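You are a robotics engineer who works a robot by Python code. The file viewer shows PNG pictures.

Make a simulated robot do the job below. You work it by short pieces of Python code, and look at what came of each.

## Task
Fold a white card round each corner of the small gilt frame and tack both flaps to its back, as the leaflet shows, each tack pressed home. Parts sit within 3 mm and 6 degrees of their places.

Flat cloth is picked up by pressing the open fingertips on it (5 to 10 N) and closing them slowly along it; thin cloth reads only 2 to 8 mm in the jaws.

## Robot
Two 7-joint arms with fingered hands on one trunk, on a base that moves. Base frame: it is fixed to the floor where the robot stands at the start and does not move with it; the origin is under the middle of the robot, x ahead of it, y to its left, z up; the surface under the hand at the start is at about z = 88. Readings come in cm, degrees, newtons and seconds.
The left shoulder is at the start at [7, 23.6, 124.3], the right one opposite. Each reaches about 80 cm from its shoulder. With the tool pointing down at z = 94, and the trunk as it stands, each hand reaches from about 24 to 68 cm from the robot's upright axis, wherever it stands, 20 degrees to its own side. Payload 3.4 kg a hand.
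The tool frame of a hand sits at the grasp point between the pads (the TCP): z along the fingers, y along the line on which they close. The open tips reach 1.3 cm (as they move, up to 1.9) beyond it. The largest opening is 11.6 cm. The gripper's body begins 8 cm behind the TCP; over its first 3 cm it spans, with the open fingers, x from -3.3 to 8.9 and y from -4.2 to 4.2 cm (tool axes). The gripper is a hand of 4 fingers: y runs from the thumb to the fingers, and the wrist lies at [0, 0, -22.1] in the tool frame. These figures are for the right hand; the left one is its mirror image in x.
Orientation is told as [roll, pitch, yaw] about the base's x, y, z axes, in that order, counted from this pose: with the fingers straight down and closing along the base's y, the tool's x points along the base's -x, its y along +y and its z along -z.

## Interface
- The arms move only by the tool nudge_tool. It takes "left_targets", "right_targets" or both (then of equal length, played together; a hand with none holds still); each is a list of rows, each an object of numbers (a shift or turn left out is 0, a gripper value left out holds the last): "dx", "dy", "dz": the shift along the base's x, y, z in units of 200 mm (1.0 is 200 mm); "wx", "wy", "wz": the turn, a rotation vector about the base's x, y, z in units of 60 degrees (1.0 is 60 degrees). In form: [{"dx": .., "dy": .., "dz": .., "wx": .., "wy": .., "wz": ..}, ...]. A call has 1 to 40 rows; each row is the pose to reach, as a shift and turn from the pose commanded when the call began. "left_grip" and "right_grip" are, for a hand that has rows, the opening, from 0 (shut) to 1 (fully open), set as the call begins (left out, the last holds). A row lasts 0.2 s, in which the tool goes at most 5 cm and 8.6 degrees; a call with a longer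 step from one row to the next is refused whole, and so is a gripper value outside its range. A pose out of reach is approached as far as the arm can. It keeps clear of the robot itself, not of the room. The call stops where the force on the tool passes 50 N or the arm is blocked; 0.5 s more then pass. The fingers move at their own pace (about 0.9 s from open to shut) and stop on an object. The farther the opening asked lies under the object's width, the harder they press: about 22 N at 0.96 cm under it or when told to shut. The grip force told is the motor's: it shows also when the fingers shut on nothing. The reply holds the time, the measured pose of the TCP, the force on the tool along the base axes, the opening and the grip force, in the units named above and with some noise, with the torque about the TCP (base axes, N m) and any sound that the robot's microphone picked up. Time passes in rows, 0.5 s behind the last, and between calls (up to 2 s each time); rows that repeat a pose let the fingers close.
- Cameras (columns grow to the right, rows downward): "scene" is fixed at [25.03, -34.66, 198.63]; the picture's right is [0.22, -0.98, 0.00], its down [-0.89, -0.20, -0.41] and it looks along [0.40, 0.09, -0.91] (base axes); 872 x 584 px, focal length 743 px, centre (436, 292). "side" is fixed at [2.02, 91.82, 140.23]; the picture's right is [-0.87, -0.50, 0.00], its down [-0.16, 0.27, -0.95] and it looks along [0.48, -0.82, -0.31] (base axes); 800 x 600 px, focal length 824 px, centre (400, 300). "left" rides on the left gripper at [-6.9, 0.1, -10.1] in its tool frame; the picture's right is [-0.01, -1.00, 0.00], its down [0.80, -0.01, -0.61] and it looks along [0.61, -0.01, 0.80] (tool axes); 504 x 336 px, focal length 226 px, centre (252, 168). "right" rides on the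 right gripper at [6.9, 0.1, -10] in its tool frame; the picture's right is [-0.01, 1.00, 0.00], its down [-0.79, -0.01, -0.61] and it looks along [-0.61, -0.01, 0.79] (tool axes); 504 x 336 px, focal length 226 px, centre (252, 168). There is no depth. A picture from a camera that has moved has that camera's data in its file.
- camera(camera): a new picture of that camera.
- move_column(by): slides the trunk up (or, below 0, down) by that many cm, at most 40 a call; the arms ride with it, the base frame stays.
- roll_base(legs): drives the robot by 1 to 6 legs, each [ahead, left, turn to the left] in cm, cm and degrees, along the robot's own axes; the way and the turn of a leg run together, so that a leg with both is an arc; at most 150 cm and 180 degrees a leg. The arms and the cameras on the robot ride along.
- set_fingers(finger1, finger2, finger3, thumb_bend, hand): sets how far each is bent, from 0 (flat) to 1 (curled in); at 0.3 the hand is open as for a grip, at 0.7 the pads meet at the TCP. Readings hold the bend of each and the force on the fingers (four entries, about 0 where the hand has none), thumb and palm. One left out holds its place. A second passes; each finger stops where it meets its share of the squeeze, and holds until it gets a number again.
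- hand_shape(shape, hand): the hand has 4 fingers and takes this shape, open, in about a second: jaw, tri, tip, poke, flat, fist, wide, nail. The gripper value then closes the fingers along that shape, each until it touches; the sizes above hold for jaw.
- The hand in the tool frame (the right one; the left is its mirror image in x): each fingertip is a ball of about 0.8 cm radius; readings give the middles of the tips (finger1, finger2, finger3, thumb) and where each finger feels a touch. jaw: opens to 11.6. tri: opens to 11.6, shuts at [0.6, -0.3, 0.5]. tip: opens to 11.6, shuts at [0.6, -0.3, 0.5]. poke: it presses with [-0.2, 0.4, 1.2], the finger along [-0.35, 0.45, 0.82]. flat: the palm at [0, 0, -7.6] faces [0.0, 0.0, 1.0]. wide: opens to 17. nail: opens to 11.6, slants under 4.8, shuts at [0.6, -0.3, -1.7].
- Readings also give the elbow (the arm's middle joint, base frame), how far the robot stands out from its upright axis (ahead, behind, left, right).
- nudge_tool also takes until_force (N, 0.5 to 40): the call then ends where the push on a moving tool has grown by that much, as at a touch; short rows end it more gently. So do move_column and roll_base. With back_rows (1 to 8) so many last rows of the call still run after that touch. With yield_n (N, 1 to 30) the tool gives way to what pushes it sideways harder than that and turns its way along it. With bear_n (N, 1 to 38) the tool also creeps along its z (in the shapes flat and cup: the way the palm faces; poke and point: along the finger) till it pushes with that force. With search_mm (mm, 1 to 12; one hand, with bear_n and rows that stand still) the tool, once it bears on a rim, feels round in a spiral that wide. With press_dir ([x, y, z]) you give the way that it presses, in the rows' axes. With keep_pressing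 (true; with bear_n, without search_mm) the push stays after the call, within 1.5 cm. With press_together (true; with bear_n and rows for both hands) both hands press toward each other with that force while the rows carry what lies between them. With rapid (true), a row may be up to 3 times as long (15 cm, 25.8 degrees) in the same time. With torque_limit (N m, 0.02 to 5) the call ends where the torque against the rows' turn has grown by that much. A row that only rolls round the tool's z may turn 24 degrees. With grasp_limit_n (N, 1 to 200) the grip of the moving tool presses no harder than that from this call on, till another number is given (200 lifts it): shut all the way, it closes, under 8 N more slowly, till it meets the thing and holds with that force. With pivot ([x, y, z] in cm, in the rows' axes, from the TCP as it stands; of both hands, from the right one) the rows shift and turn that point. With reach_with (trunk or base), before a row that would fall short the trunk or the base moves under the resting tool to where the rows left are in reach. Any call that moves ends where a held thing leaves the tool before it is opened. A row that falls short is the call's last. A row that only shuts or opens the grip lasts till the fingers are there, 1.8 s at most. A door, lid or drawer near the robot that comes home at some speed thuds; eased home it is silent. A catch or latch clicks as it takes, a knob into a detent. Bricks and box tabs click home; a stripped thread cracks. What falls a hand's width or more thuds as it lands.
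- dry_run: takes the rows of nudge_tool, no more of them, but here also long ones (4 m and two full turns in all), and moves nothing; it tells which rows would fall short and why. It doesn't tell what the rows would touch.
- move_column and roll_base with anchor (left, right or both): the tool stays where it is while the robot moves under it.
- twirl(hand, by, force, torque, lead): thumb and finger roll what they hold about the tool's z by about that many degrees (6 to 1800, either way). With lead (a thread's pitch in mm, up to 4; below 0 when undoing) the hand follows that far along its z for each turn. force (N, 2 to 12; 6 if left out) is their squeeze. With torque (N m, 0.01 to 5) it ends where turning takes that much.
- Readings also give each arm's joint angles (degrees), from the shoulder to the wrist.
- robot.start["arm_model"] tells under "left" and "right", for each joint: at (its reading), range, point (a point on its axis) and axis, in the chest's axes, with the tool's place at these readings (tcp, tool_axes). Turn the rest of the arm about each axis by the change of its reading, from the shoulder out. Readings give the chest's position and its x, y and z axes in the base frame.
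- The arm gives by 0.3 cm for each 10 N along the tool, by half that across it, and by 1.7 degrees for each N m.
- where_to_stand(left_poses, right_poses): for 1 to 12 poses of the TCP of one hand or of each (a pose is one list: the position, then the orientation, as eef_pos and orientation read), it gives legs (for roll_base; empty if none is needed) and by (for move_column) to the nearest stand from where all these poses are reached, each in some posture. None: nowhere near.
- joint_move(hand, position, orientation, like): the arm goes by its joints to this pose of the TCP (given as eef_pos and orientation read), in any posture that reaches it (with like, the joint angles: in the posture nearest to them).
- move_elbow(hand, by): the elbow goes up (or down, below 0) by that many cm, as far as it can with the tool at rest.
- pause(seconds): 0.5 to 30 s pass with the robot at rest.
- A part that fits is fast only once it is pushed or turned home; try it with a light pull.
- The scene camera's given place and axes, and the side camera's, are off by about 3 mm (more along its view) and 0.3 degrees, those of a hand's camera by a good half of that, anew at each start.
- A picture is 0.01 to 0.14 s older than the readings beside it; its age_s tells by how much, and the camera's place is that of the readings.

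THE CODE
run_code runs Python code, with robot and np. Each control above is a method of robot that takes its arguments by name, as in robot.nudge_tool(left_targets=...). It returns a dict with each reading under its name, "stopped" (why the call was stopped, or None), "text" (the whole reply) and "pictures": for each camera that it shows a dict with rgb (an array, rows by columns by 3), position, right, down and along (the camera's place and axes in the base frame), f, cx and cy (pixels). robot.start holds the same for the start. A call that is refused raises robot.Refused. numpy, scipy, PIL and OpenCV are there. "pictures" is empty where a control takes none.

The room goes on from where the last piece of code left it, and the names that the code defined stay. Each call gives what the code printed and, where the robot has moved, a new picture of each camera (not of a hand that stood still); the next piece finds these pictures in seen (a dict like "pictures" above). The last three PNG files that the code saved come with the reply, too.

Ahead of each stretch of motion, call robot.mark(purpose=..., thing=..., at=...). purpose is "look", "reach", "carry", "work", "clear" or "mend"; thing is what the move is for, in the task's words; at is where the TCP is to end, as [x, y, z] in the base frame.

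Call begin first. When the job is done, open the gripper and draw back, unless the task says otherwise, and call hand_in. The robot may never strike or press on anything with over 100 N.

Request:
begin()

```text
The code runs in /workdir/runs/start0.
clock: 0.0
left_eef_pos: [53.31, 5.98, 122.03]
left_orientation: [0.0, 0.0, 0.0]
left_wrist_force: [0.0, -0.3, -0.3]
left_torque: [-0.02, 0.03, -0.01]
left_gripper_width: 11.59
left_finger_force: 0.1
left_shape: jaw
left_bend: [0.3, 0.3, 0.3, 0.3]
left_finger forces: [0.1, 0.0, 0.0, 0.0, 0.1, 0.0]
left_fingertips: [[-1.91, 6.6, 0.5], [1.88, 6.62, 0.6], [1.96, -6.68, 0.55], [-1.86, -6.63, 0.47]]
left_joint angles: [104.6, 10.6, -73.6, 58.9, -87.1, 113.5, -39.0]
left_elbow: [33.05, 25.7, 132.22]
right_eef_pos: [37.24, -29.55, 112.65]
right_orientation: [0.1, 0.1, 0.1]
right_wrist_force: [0.8, 0.1, 0.3]
right_torque: [-0.01, 0.04, -0.02]
right_gripper_width: 11.6
right_finger_force: 0.0
right_shape: jaw
right_bend: [0.3, 0.3, 0.3, 0.3]
right_finger forces: [0.1, 0.0, 0.0, 0.0, 0.1, 0.0]
right_fingertips: [[1.83, 6.55, 0.46], [-1.9, 6.59, 0.55], [-1.9, -6.62, 0.48], [1.91, -6.59, 0.46]]
right_joint angles: [-7.2, 122.9, 17.3, 124.2, -58.2, 78.5, 128.2]
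right_elbow: [11.77, -46.14, 139.33]
trunk travel left (down, up): [-75.0, 19.0]
robot x, y, heading: [-0.07, -0.13, 0.1]
stands out: [62.9, 26.3, 33.2, 54.0]
chest position: [0.25, -0.11, 124.33]
chest axes: [[1.0, 0.0, -0.0026], [0.0, 1.0, 0.001], [0.0026, -0.001, 1.0]]
at 0 s; pictures: scene, right, left, side
```

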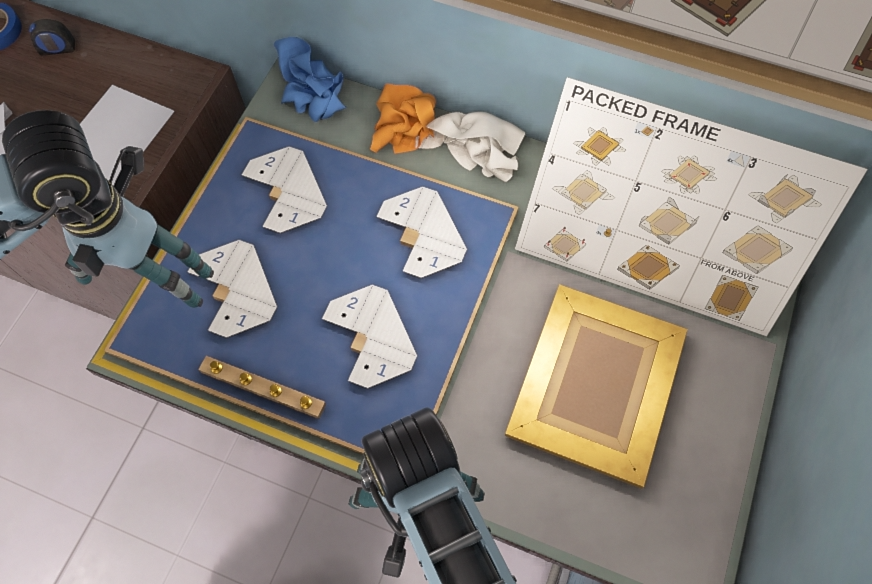

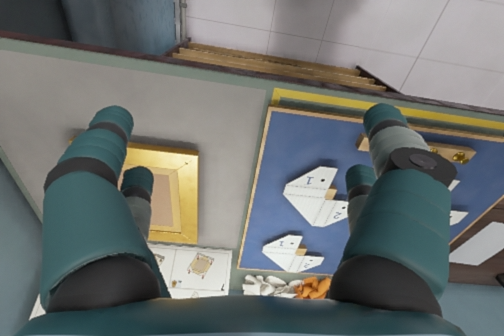

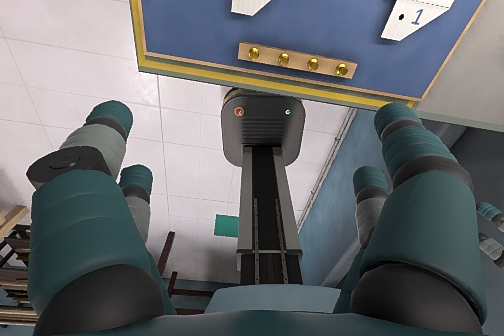

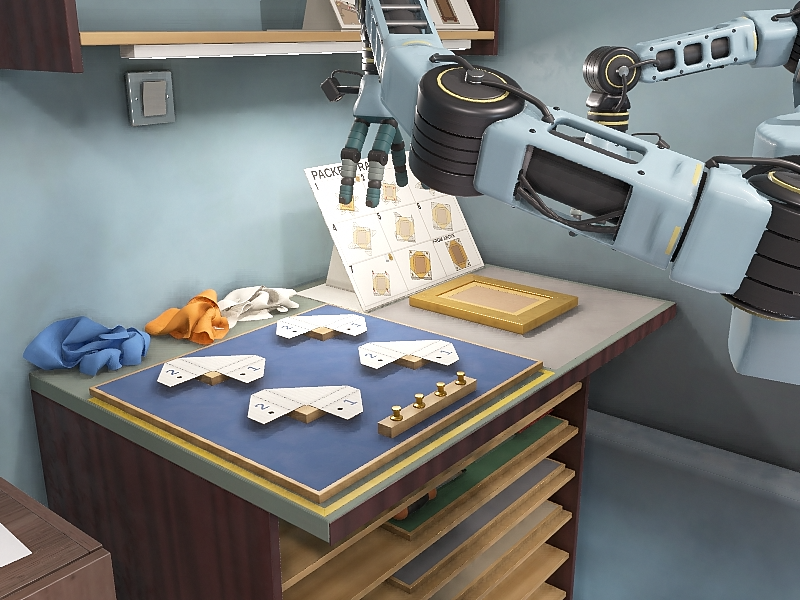

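```python
from PIL import Image
import cv2
print(robot.start.keys())
P=robot.start['pictures']
for k,v in P.items():
    print(k,{a:b for a,b in v.items() if a!='rgb'}, v['rgb'].shape)
def crop(img,box,s,name):
    im=Image.fromarray(img).crop(box); im=im.resize((int(im.width*s),int(im.height*s)),Image.LANCZOS); im.save(name)
crop(P['scene']['rgb'],(510,70,872,340),4,'a.png')
crop(P['scene']['rgb'],(180,130,480,430),4,'b.png')
crop(P['side']['rgb'],(290,140,500,320),6,'c.png')
print(robot.start['arm_model'])
```

```text
dict_keys(['stopped', 'text', 'clock', 'left_eef_pos', 'left_orientation', 'left_wrist_force', 'left_torque', 'left_gripper_width', 'left_finger_force', 'left_shape', 'left_bend', 'left_finger forces', 'left_fingertips', 'left_joint angles', 'left_elbow', 'right_eef_pos', 'right_orientation', 'right_wrist_force', 'right_torque', 'right_gripper_width', 'right_finger_force', 'right_shape', 'right_bend', 'right_finger forces', 'right_fingertips', 'right_joint angles', 'right_elbow', 'trunk travel left (down, up)', 'robot x, y, heading', 'stands out', 'chest position', 'chest axes', 'pictures', 'arm_model'])
scene {'position': array([ 25.03, -34.66, 198.63]), 'right': array([ 0.2198, -0.9755,  0.    ]), 'down': array([-0.8918, -0.201 , -0.4054]), 'along': array([ 0.3955,  0.0891, -0.9141]), 'f': 743.4, 'cx': 436.0, 'cy': 292.0, 'age_s': 0.05} (584, 872, 3)
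right {'position': array([ 30.32, -29.58, 122.68]), 'right': array([0.0098, 1.    , 0.0023]), 'down': array([ 0.7952, -0.0092,  0.6063]), 'along': array([ 0.6063, -0.0041, -0.7953]), 'f': 225.5, 'cx': 252.0, 'cy': 168.0, 'age_s': 0.042} (336, 504, 3)
left {'position': array([ 60.28,   6.09, 131.92]), 'right': array([ 1.02e-02, -1.00e+00, -8.00e-04]), 'down': array([-0.7944, -0.0087,  0.6073]), 'along': array([-0.6072, -0.0056, -0.7945]), 'f': 225.5, 'cx': 252.0, 'cy': 168.0, 'age_s': 0.045} (336, 504, 3)
side {'position': array([  2.02,  91.82, 140.23]), 'right': array([-0.8656, -0.5007,  0.    ]), 'down': array([-0.1567,  0.2709, -0.9497]), 'along': array([ 0.4756, -0.8221, -0.313 ]), 'f': 824.2, 'cx': 400.0, 'cy': 300.0, 'age_s': 0.031} (600, 800, 3)
{'left': {'at': [104.6, 10.61, -73.57, 58.89, -87.09, 113.54, -39.03], 'range': [[-66.0, 170.0], [-23.0, 147.0], [-147.0, 147.0], [2.0, 144.0], [-164.0, 164.0], [-115.0, 115.0], [-172.0, 172.0]], 'point': [[6.67, 17.05, 0.01], [6.67, 23.74, 0.0], [14.47, 25.25, 2.05], [32.95, 26.08, 7.76], [40.73, 21.01, 11.81], [52.61, 6.33, 20.12], [52.63, 6.32, 14.62]], 'axis': [[0.0, -1.0, 0.001], [-0.2546, 0.001, 0.967], [-0.9505, -0.1843, -0.2501], [0.2945, -0.2789, -0.914], [-0.5756, 0.7117, -0.4027], [0.7768, 0.6298, 0.0026], [-0.0043, 0.0011, 1.0]], 'slides': [False, False, False, False, False, False, False], 'tcp': [52.7, 6.3, -2.02], 'tool_axes': [[-1.0, 0.0, -0.0043], [0.0, 1.0, -0.0011], [0.0043, -0.0011, -1.0]]}, 'right': {'at': [-7.24, 122.93, 17.28, 124.21, -58.18, 78.48, 128.16], 'range': [[-66.0, 170.0], [-23.0, 147.0], [-147.0, 147.0], [2.0, 144.0], [-164.0, 164.0], [-115.0, 115.0], [-172.0, 172.0]], 'point': [[6.67, -16.79, 0.04], [6.67, -23.48, 0.05], [7.22, -30.36, 4.48], [11.31, -45.96, 15.2], [20.54, -41.81, 14.78],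 [36.46, -29.32, 10.72], [36.48, -29.32, 5.22]], 'axis': [[0.0, -1.0, 0.001], [-0.9924, 0.0001, 0.1234], [0.0671, -0.8388, 0.5403], [-0.1959, 0.5199, 0.8315], [0.7713, 0.6053, -0.1967], [-0.6178, 0.7863, -0.0031], [0.0043, -0.0005, -1.0]], 'slides': [False, False, False, False, False, False, False], 'tcp': [36.55, -29.33, -11.42], 'tool_axes': [[-1.0, 0.0, -0.0043], [0.0, 1.0, -0.0005], [0.0043, -0.0005, -1.0]]}}
at 0 s; pictures: a.png, b.png, c.png
```

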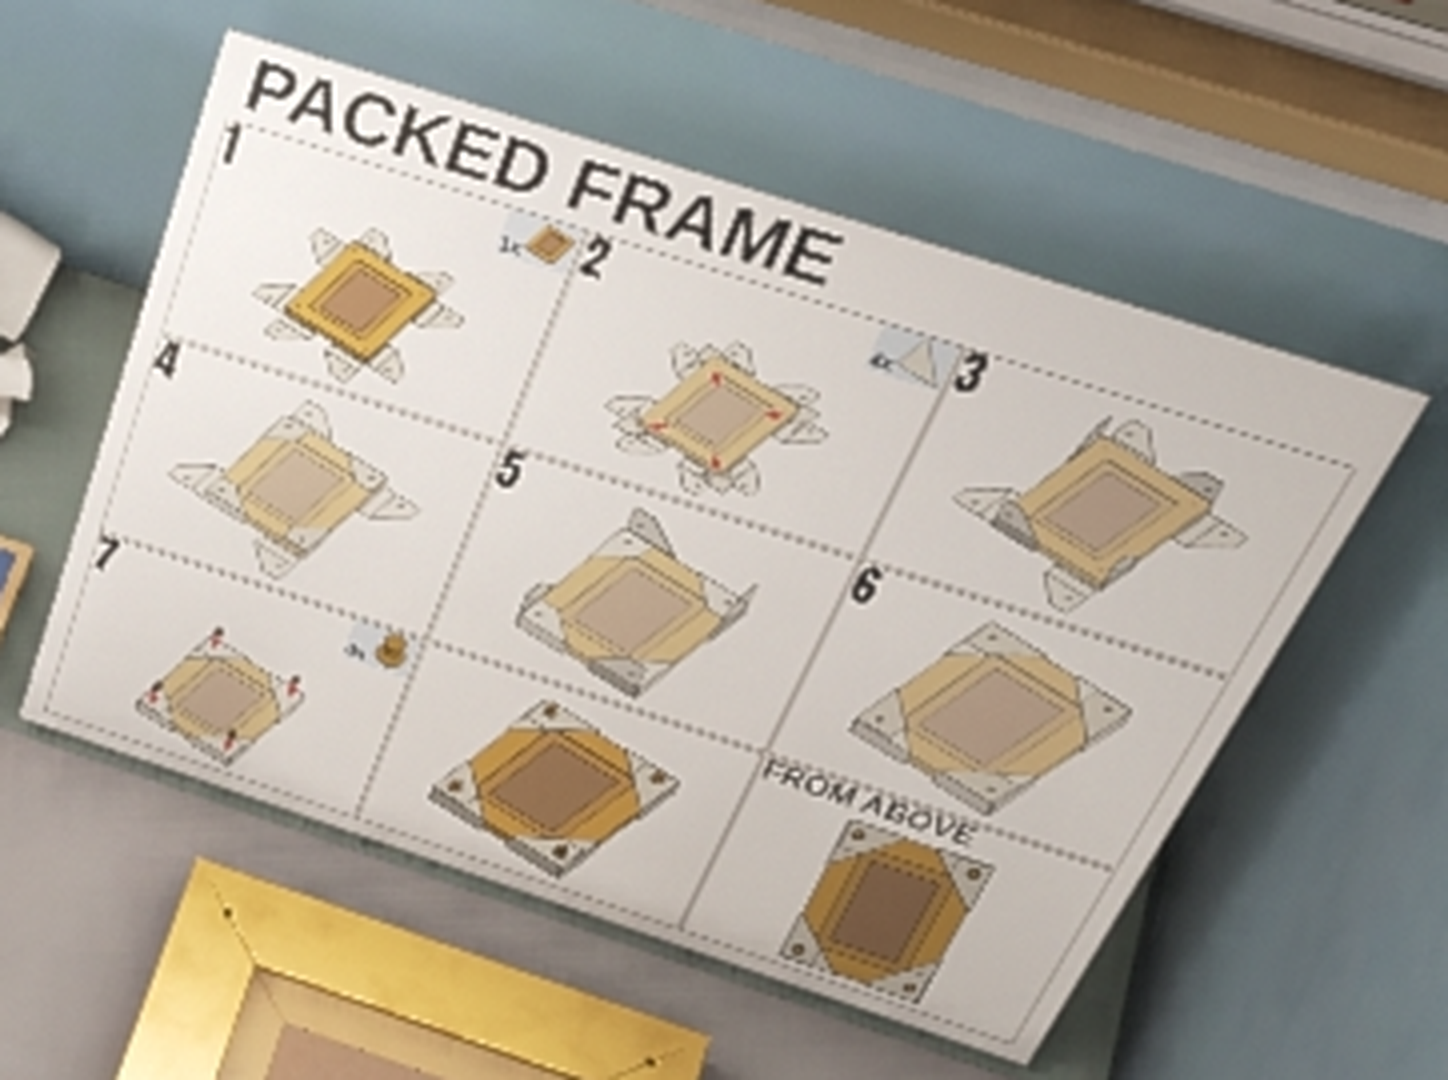

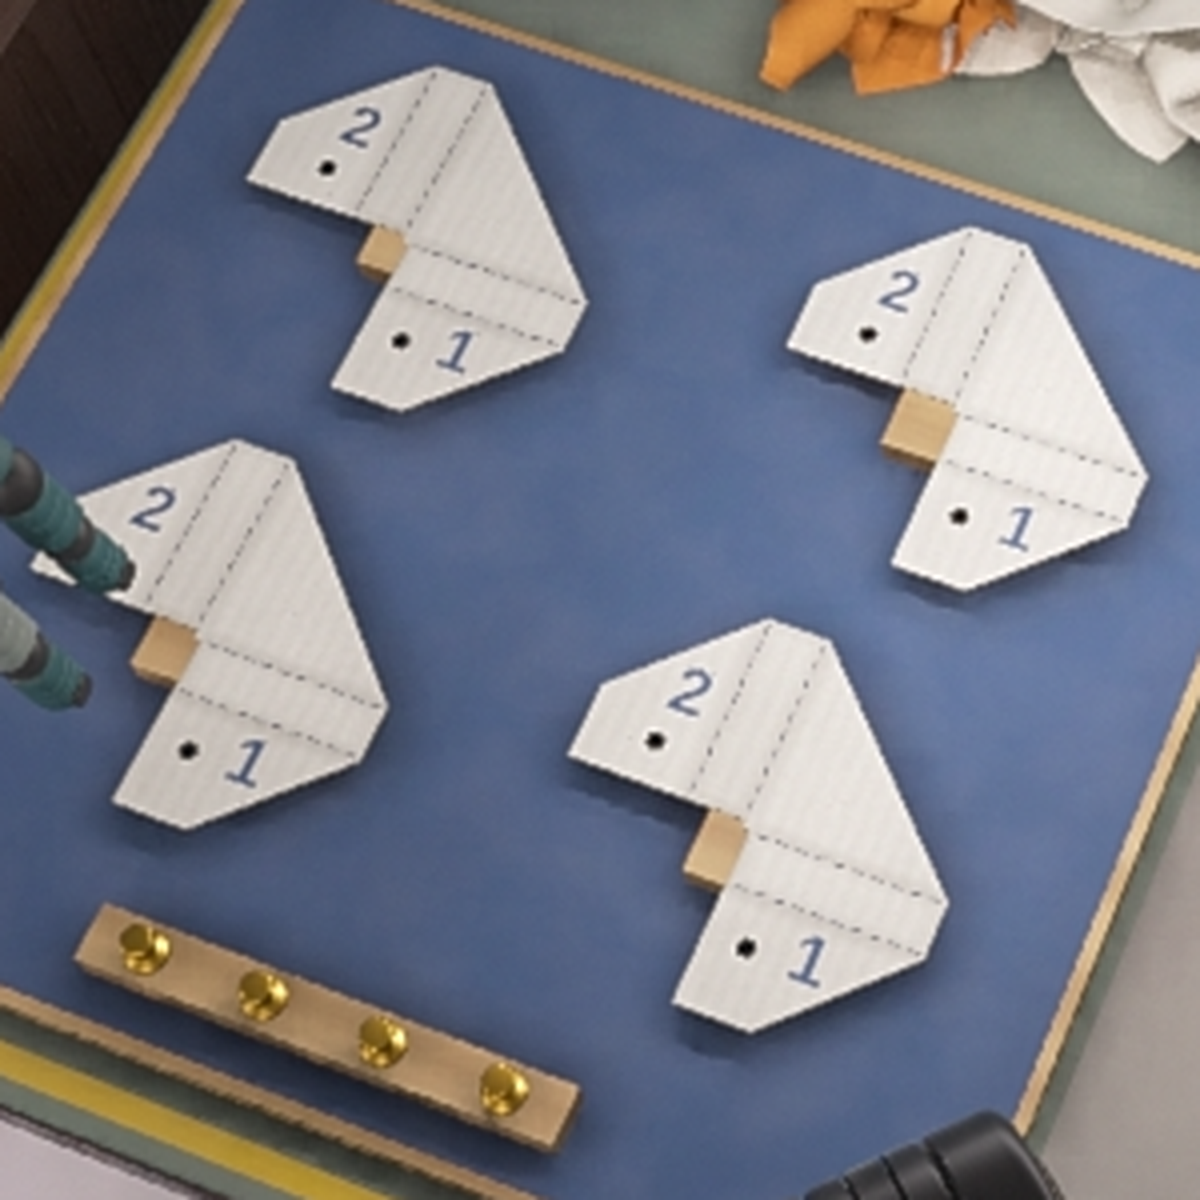

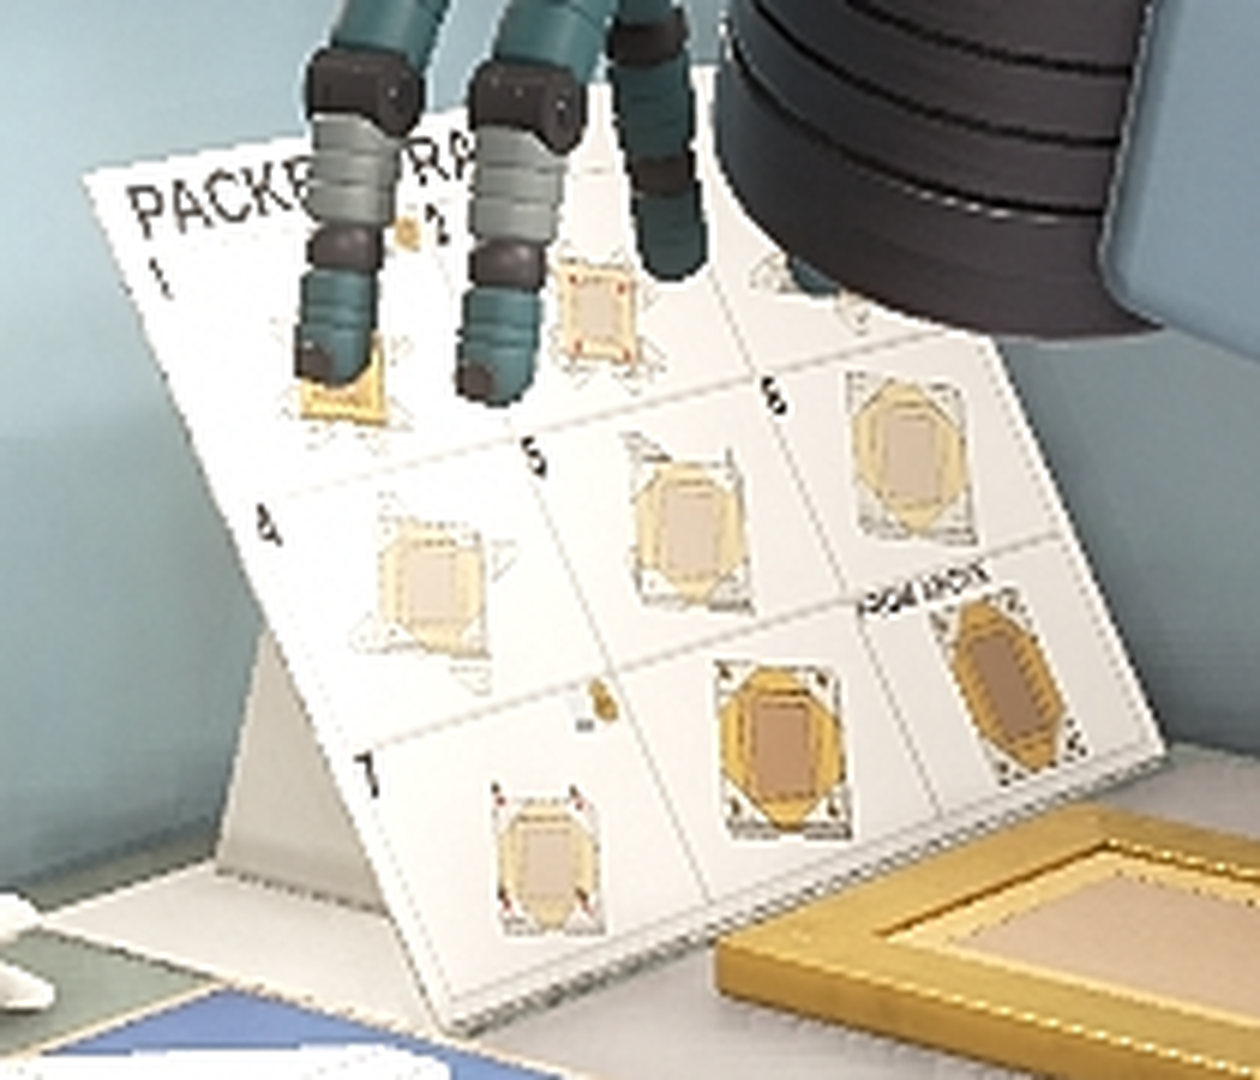

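```python
def avg(cam,n=8):
    ims=[]
    for i in range(n):
        r=robot.camera(camera=cam); p=r['pictures'][cam]; ims.append(p['rgb'].astype(float))
    q=dict(p); q['rgb']=np.clip(np.mean(ims,0),0,255).astype(np.uint8); return q
S0=avg('scene'); D0=avg('side'); R0=avg('right'); L0=avg('left')
print(robot.camera(camera='scene')['text'])
crop(D0['rgb'],(390,250,610,350),6,'a.png')
crop(D0['rgb'],(140,290,500,460),4,'b.png')
crop(S0['rgb'],(490,270,700,500),5,'c.png')
```

```text
taken
at 0 s; pictures: a.png, b.png, c.png
```

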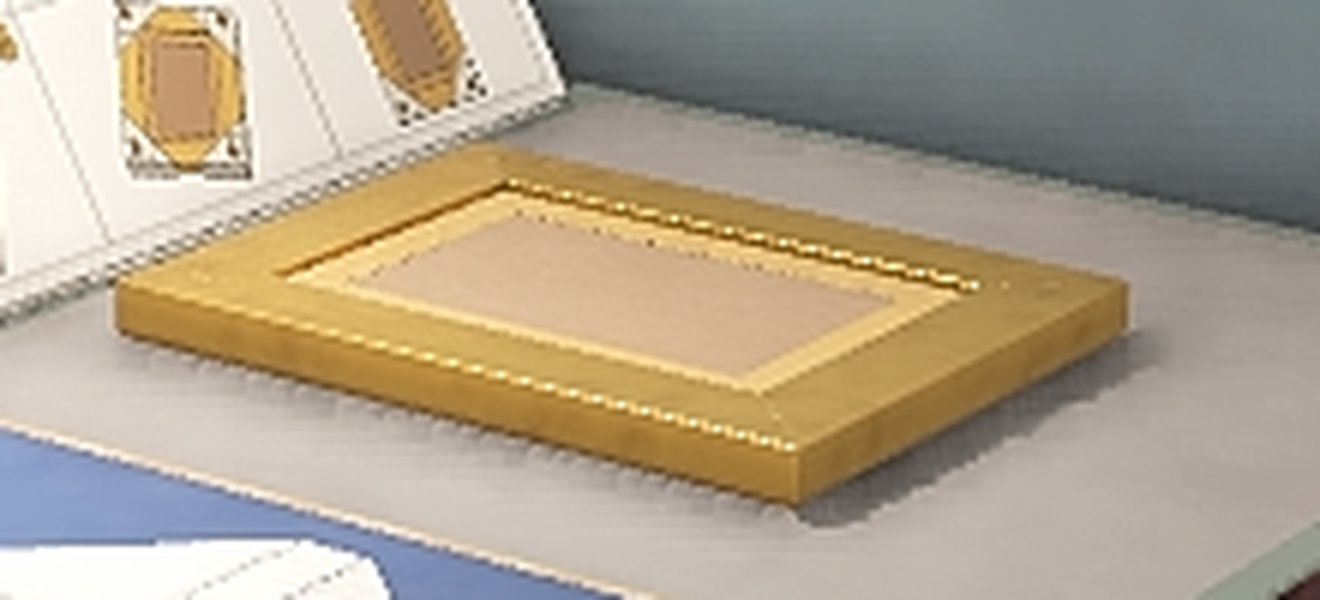

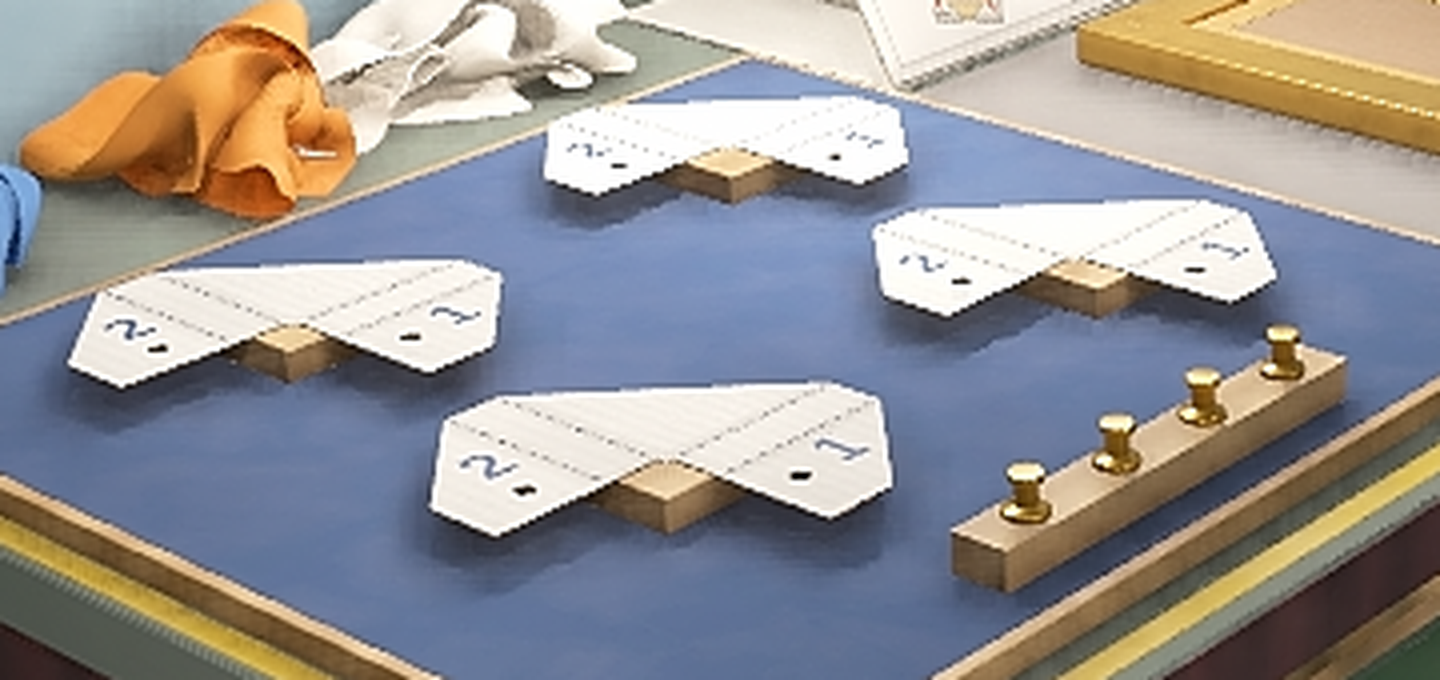

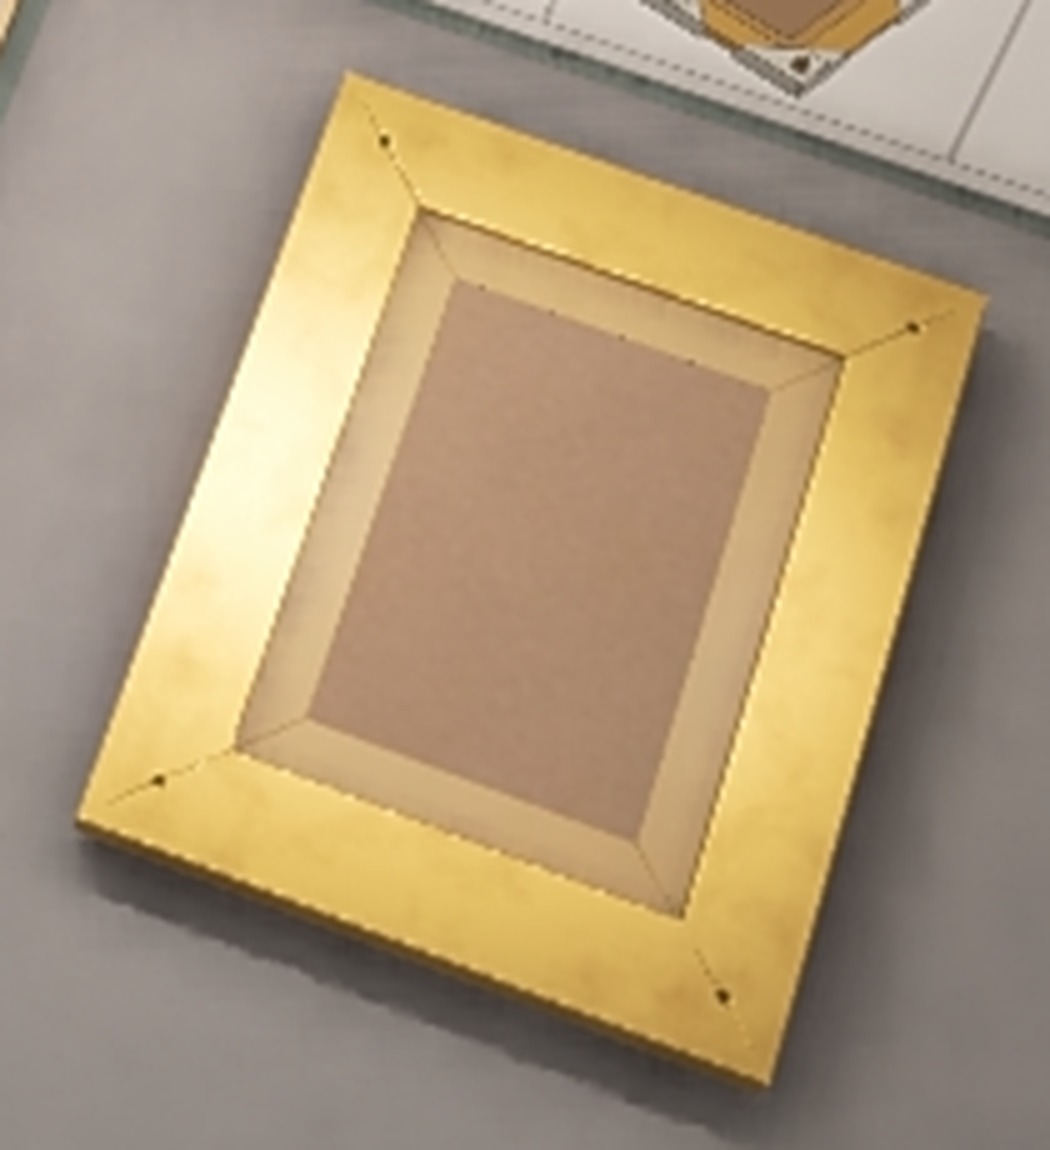

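```python
def ray(c,u,v):
    d=np.array(c['along'])+np.array(c['right'])*(u-c['cx'])/c['f']+np.array(c['down'])*(v-c['cy'])/c['f']
    return np.array(c['position'],float),d/np.linalg.norm(d)
def onz(c,u,v,z):
    o,d=ray(c,u,v); return o+d*(z-o[2])/d[2]
def proj(c,p):
    q=np.array(p,float)-c['position']; w=q@c['along']
    return np.array([c['cx']+c['f']*(q@c['right'])/w,c['cy']+c['f']*(q@c['down'])/w]).T
def tri(*obs):
    A=np.zeros((3,3));b=np.zeros(3);rs=[]
    for c,u,v in obs:
        o,d=ray(c,u,v);M=np.eye(3)-np.outer(d,d);A+=M;b+=M@o;rs.append((o,M))
    p=np.linalg.solve(A,b); return p,[round(float(np.linalg.norm(M@(p-o))),2) for o,M in rs]
np.set_printoptions(precision=2,suppress=True,linewidth=150)
for n,s,d in [('FL',(559.6,284.2),(409.5,298.3)),('FR',(688,329.6),(471.7,274.2)),('NR',(644,486.6),(578,297.2)),('NL',(505,434.4),(523,325.3))]:
    print(n,tri((S0,*s),(D0,*d)))
def sb(u,v): return (180+u/4,130+v/4)
def db(u,v): return (140+u/4,290+v/4)
for n,s,d in [('A h2',(328,168),(158,348)),('A h1',(401,341),(410,337)),('B h2',(868,334),(619,165)),('B h1',(959,516),(835,157)),('C h1',(188,750),(800,475)),('D h2',(655,740),(961,281)),('D h1',(745,947),(1194,270)),
  ('D block corner',(683,868),(1097,289)),('C block',(132,660),(668,500)),('tack1',(138,940),(1025,470)),('tack4',(502,1085),(1283,331)),('bar',(75,957),(1005,552))]:
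    print(n,tri((S0,*sb(*s)),(D0,*db(*d))))
print('mat corner',tri((S0,518,207),(D0,*db(750,60))))
print('mat corner',tri((S0,105,353),(D0,322,494)))
print('mat corner',tri((S0,246,118),(D0,91,389)))
def ortho(c,z,x0,x1,y0,y1,s,name=None,grid=0):
    # top view: up=+x, left=+y
    xs=np.arange(x1,x0,-1/s)-0.5/s; ys=np.arange(y1,y0,-1/s)-0.5/s
    X,Y=np.meshgrid(xs,ys,indexing='ij'); Pt=np.stack([X,Y,np.full_like(X,z)],-1).reshape(-1,3)
    uv=proj(c,Pt).reshape(X.shape+(2,)).astype(np.float32)-0.5
    im=cv2.remap(c['rgb'],uv[...,0],uv[...,1],cv2.INTER_CUBIC)
    if grid:
        im=im.copy()
        for x in np.arange(np.ceil(x0/grid)*grid,x1,grid):
            r=int(round((x1-x)*s)); cv2.line(im,(0,r),(12,r),(255,0,0),1); cv2.putText(im,'%g'%x,(14,r+4),0,0.4,(255,0,0),1)
            for y in np.arange(np.ceil(y0/grid)*grid,y1,grid):
                cc=int(round((y1-y)*s)); cv2.circle(im,(cc,r),1,(255,0,0),-1)
        for y in np.arange(np.ceil(y0/grid)*grid,y1,grid):
            cc=int(round((y1-y)*s)); cv2.line(im,(cc,0),(cc,12),(255,0,0),1); cv2.putText(im,'%g'%y,(cc-10,24),0,0.4,(255,0,0),1)
    if name: Image.fromarray(im).save(name)
    return im
ortho(S0,90.5,25,100,-75,25,14,'a.png',5);
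```

```text
FL (array([ 77.95, -43.17,  89.55]), [0.0, 0.0])
FR (array([ 74.39, -64.01,  89.76]), [0.13, 0.13])
NR (array([ 49.01, -59.87,  89.76]), [0.12, 0.12])
NL (array([ 52.11, -38.99,  89.83]), [0.2, 0.2])
A h2 (array([87.33,  9.99, 90.58]), [0.16, 0.16])
A h1 (array([79.92,  4.38, 90.53]), [0.17, 0.17])
B h2 (array([ 84.45, -14.58,  90.55]), [0.1, 0.1])
B h1 (array([ 77.05, -20.22,  90.49]), [0.09, 0.09])
C h1 (array([60.48,  6.93, 90.58]), [0.16, 0.16])
D h2 (array([ 64.88, -10.82,  90.54]), [0.11, 0.11])
D h1 (array([ 57.45, -16.45,  90.53]), [0.13, 0.13])
D block corner (array([ 60.08, -13.26,  90.31]), [0.13, 0.13])
C block (array([63.63, 10.4 , 90.38]), [0.07, 0.07])
tack1 (array([52.27,  5.6 , 92.18]), [0.19, 0.19])
tack4 (array([49.97, -9.33, 92.13]), [0.24, 0.24])
bar (array([51.48,  8.31, 90.56]), [0.16, 0.16])
mat corner (array([ 91.28, -34.07,  88.53]), [0.05, 0.05])
mat corner (array([51.27, 24.12, 89.1 ]), [0.3, 0.3])
mat corner (array([98.6 , 17.08, 88.86]), [0.13, 0.13])
at 0 s; pictures: a.png
```

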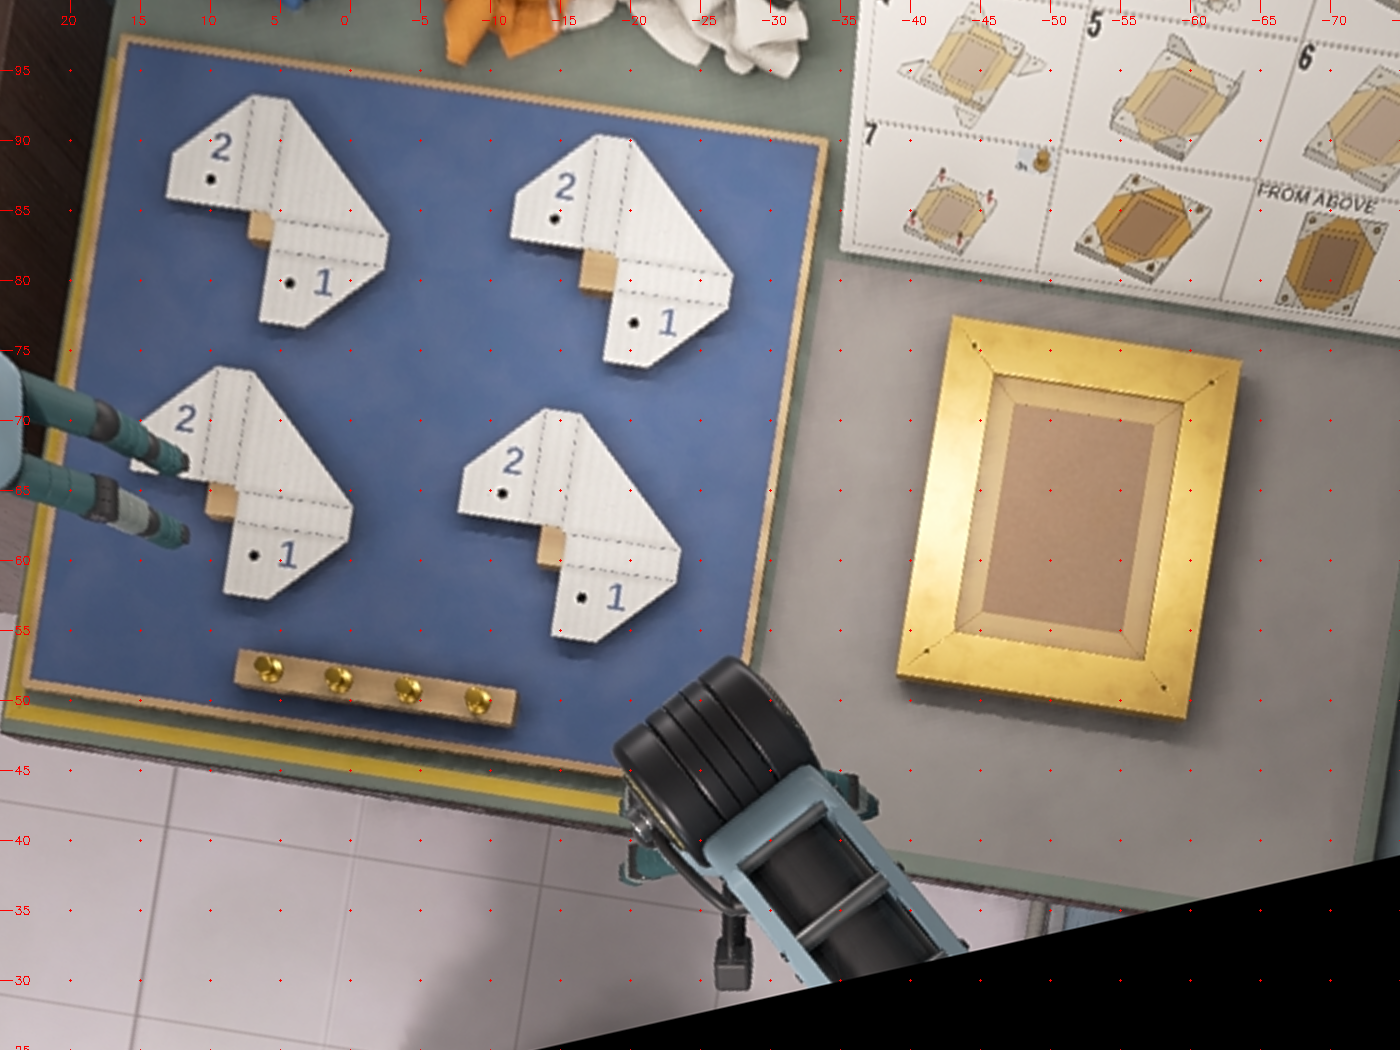

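```python
src=np.float32([[567.5,77.5],[867,169.5],[767.5,336],[515,249.5]])-0.5
W,H=2400,1700
M=cv2.getPerspectiveTransform(src,np.float32([[0,0],[W,0],[W,H],[0,H]]))
Sx=avg('scene',24)
im=cv2.warpPerspective(Sx['rgb'],M,(W,H),flags=cv2.INTER_LANCZOS4)
Image.fromarray(im[150:750,0:1700]).save('a.png')
Image.fromarray(im[150:1250,800:]).save('b.png')
Image.fromarray(im[650:,:]).save('c.png')
```

```text
at 0 s; pictures: a.png, b.png
```

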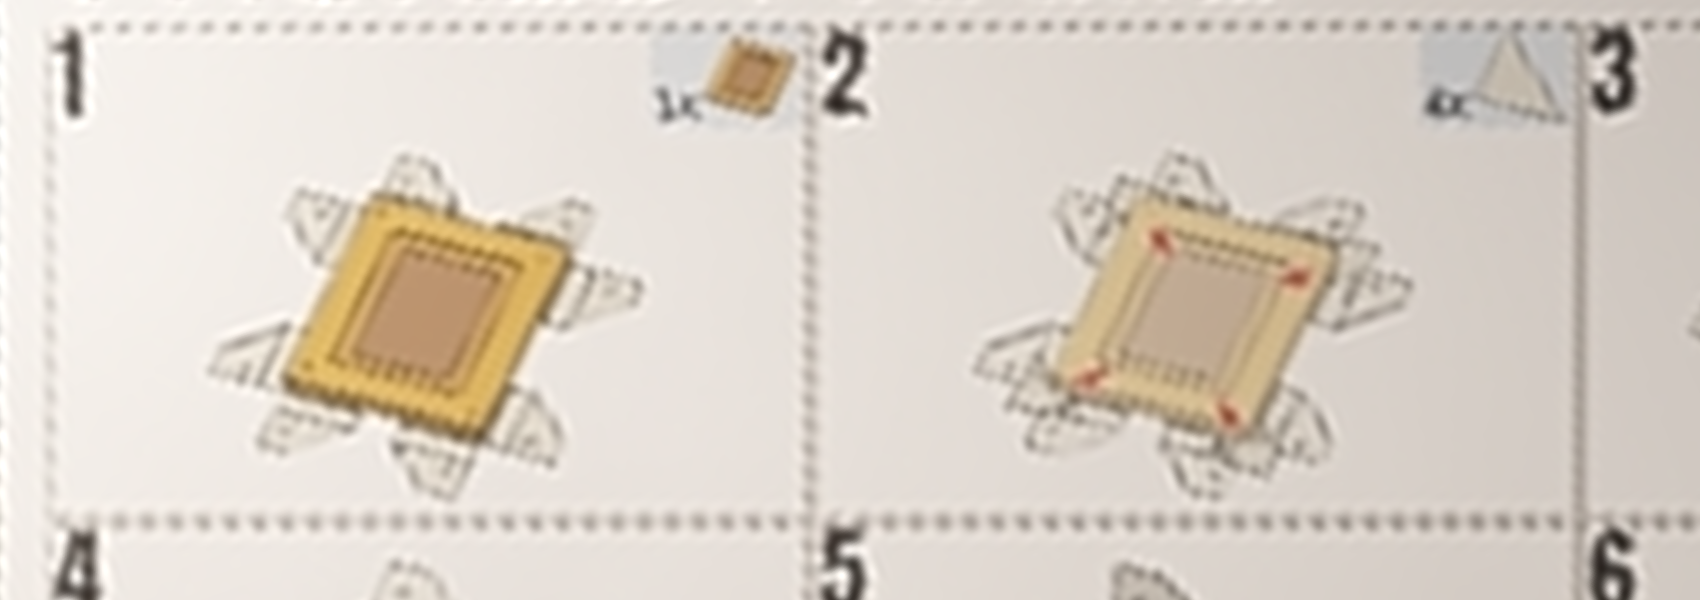

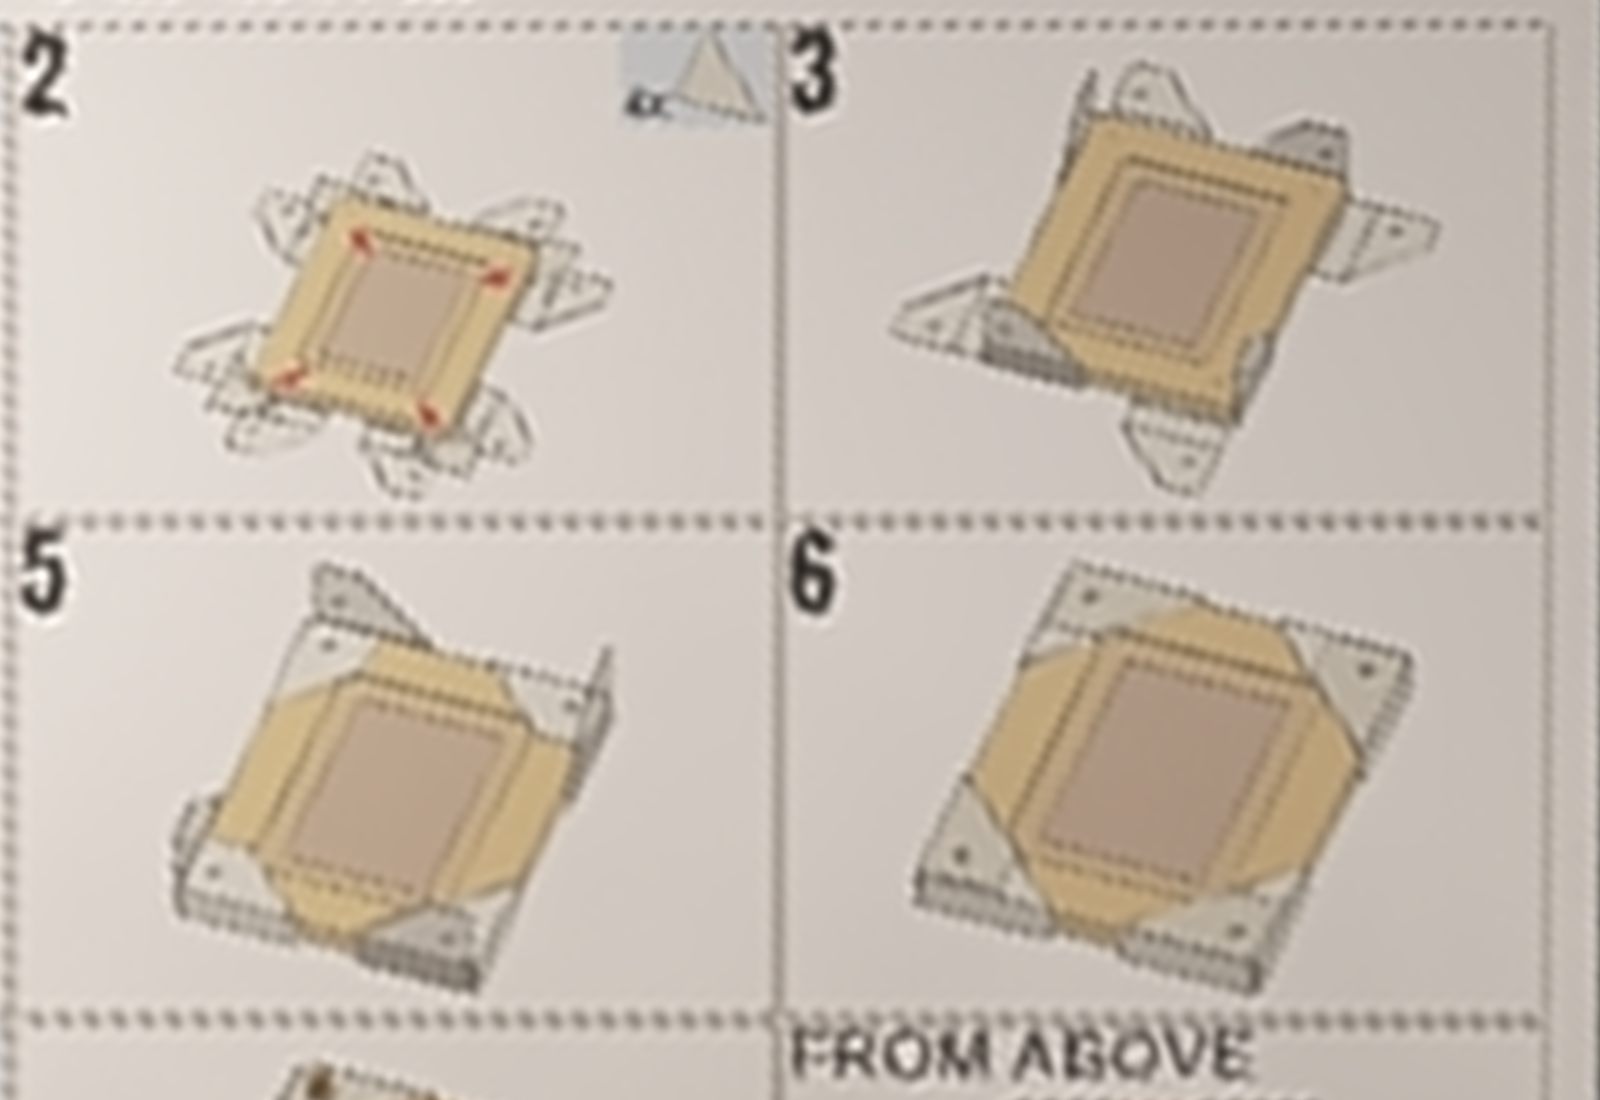

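```python
Dx=avg('side',24)
crop(Dx['rgb'],(480,280,690,390),7,'a.png')
crop(Sx['rgb'],(430,230,872,584),3,'b.png')
crop(R0['rgb'],(0,30,300,300),4.5,'c.png')
```

```text
at 0 s; pictures: a.png, b.png, c.png
```

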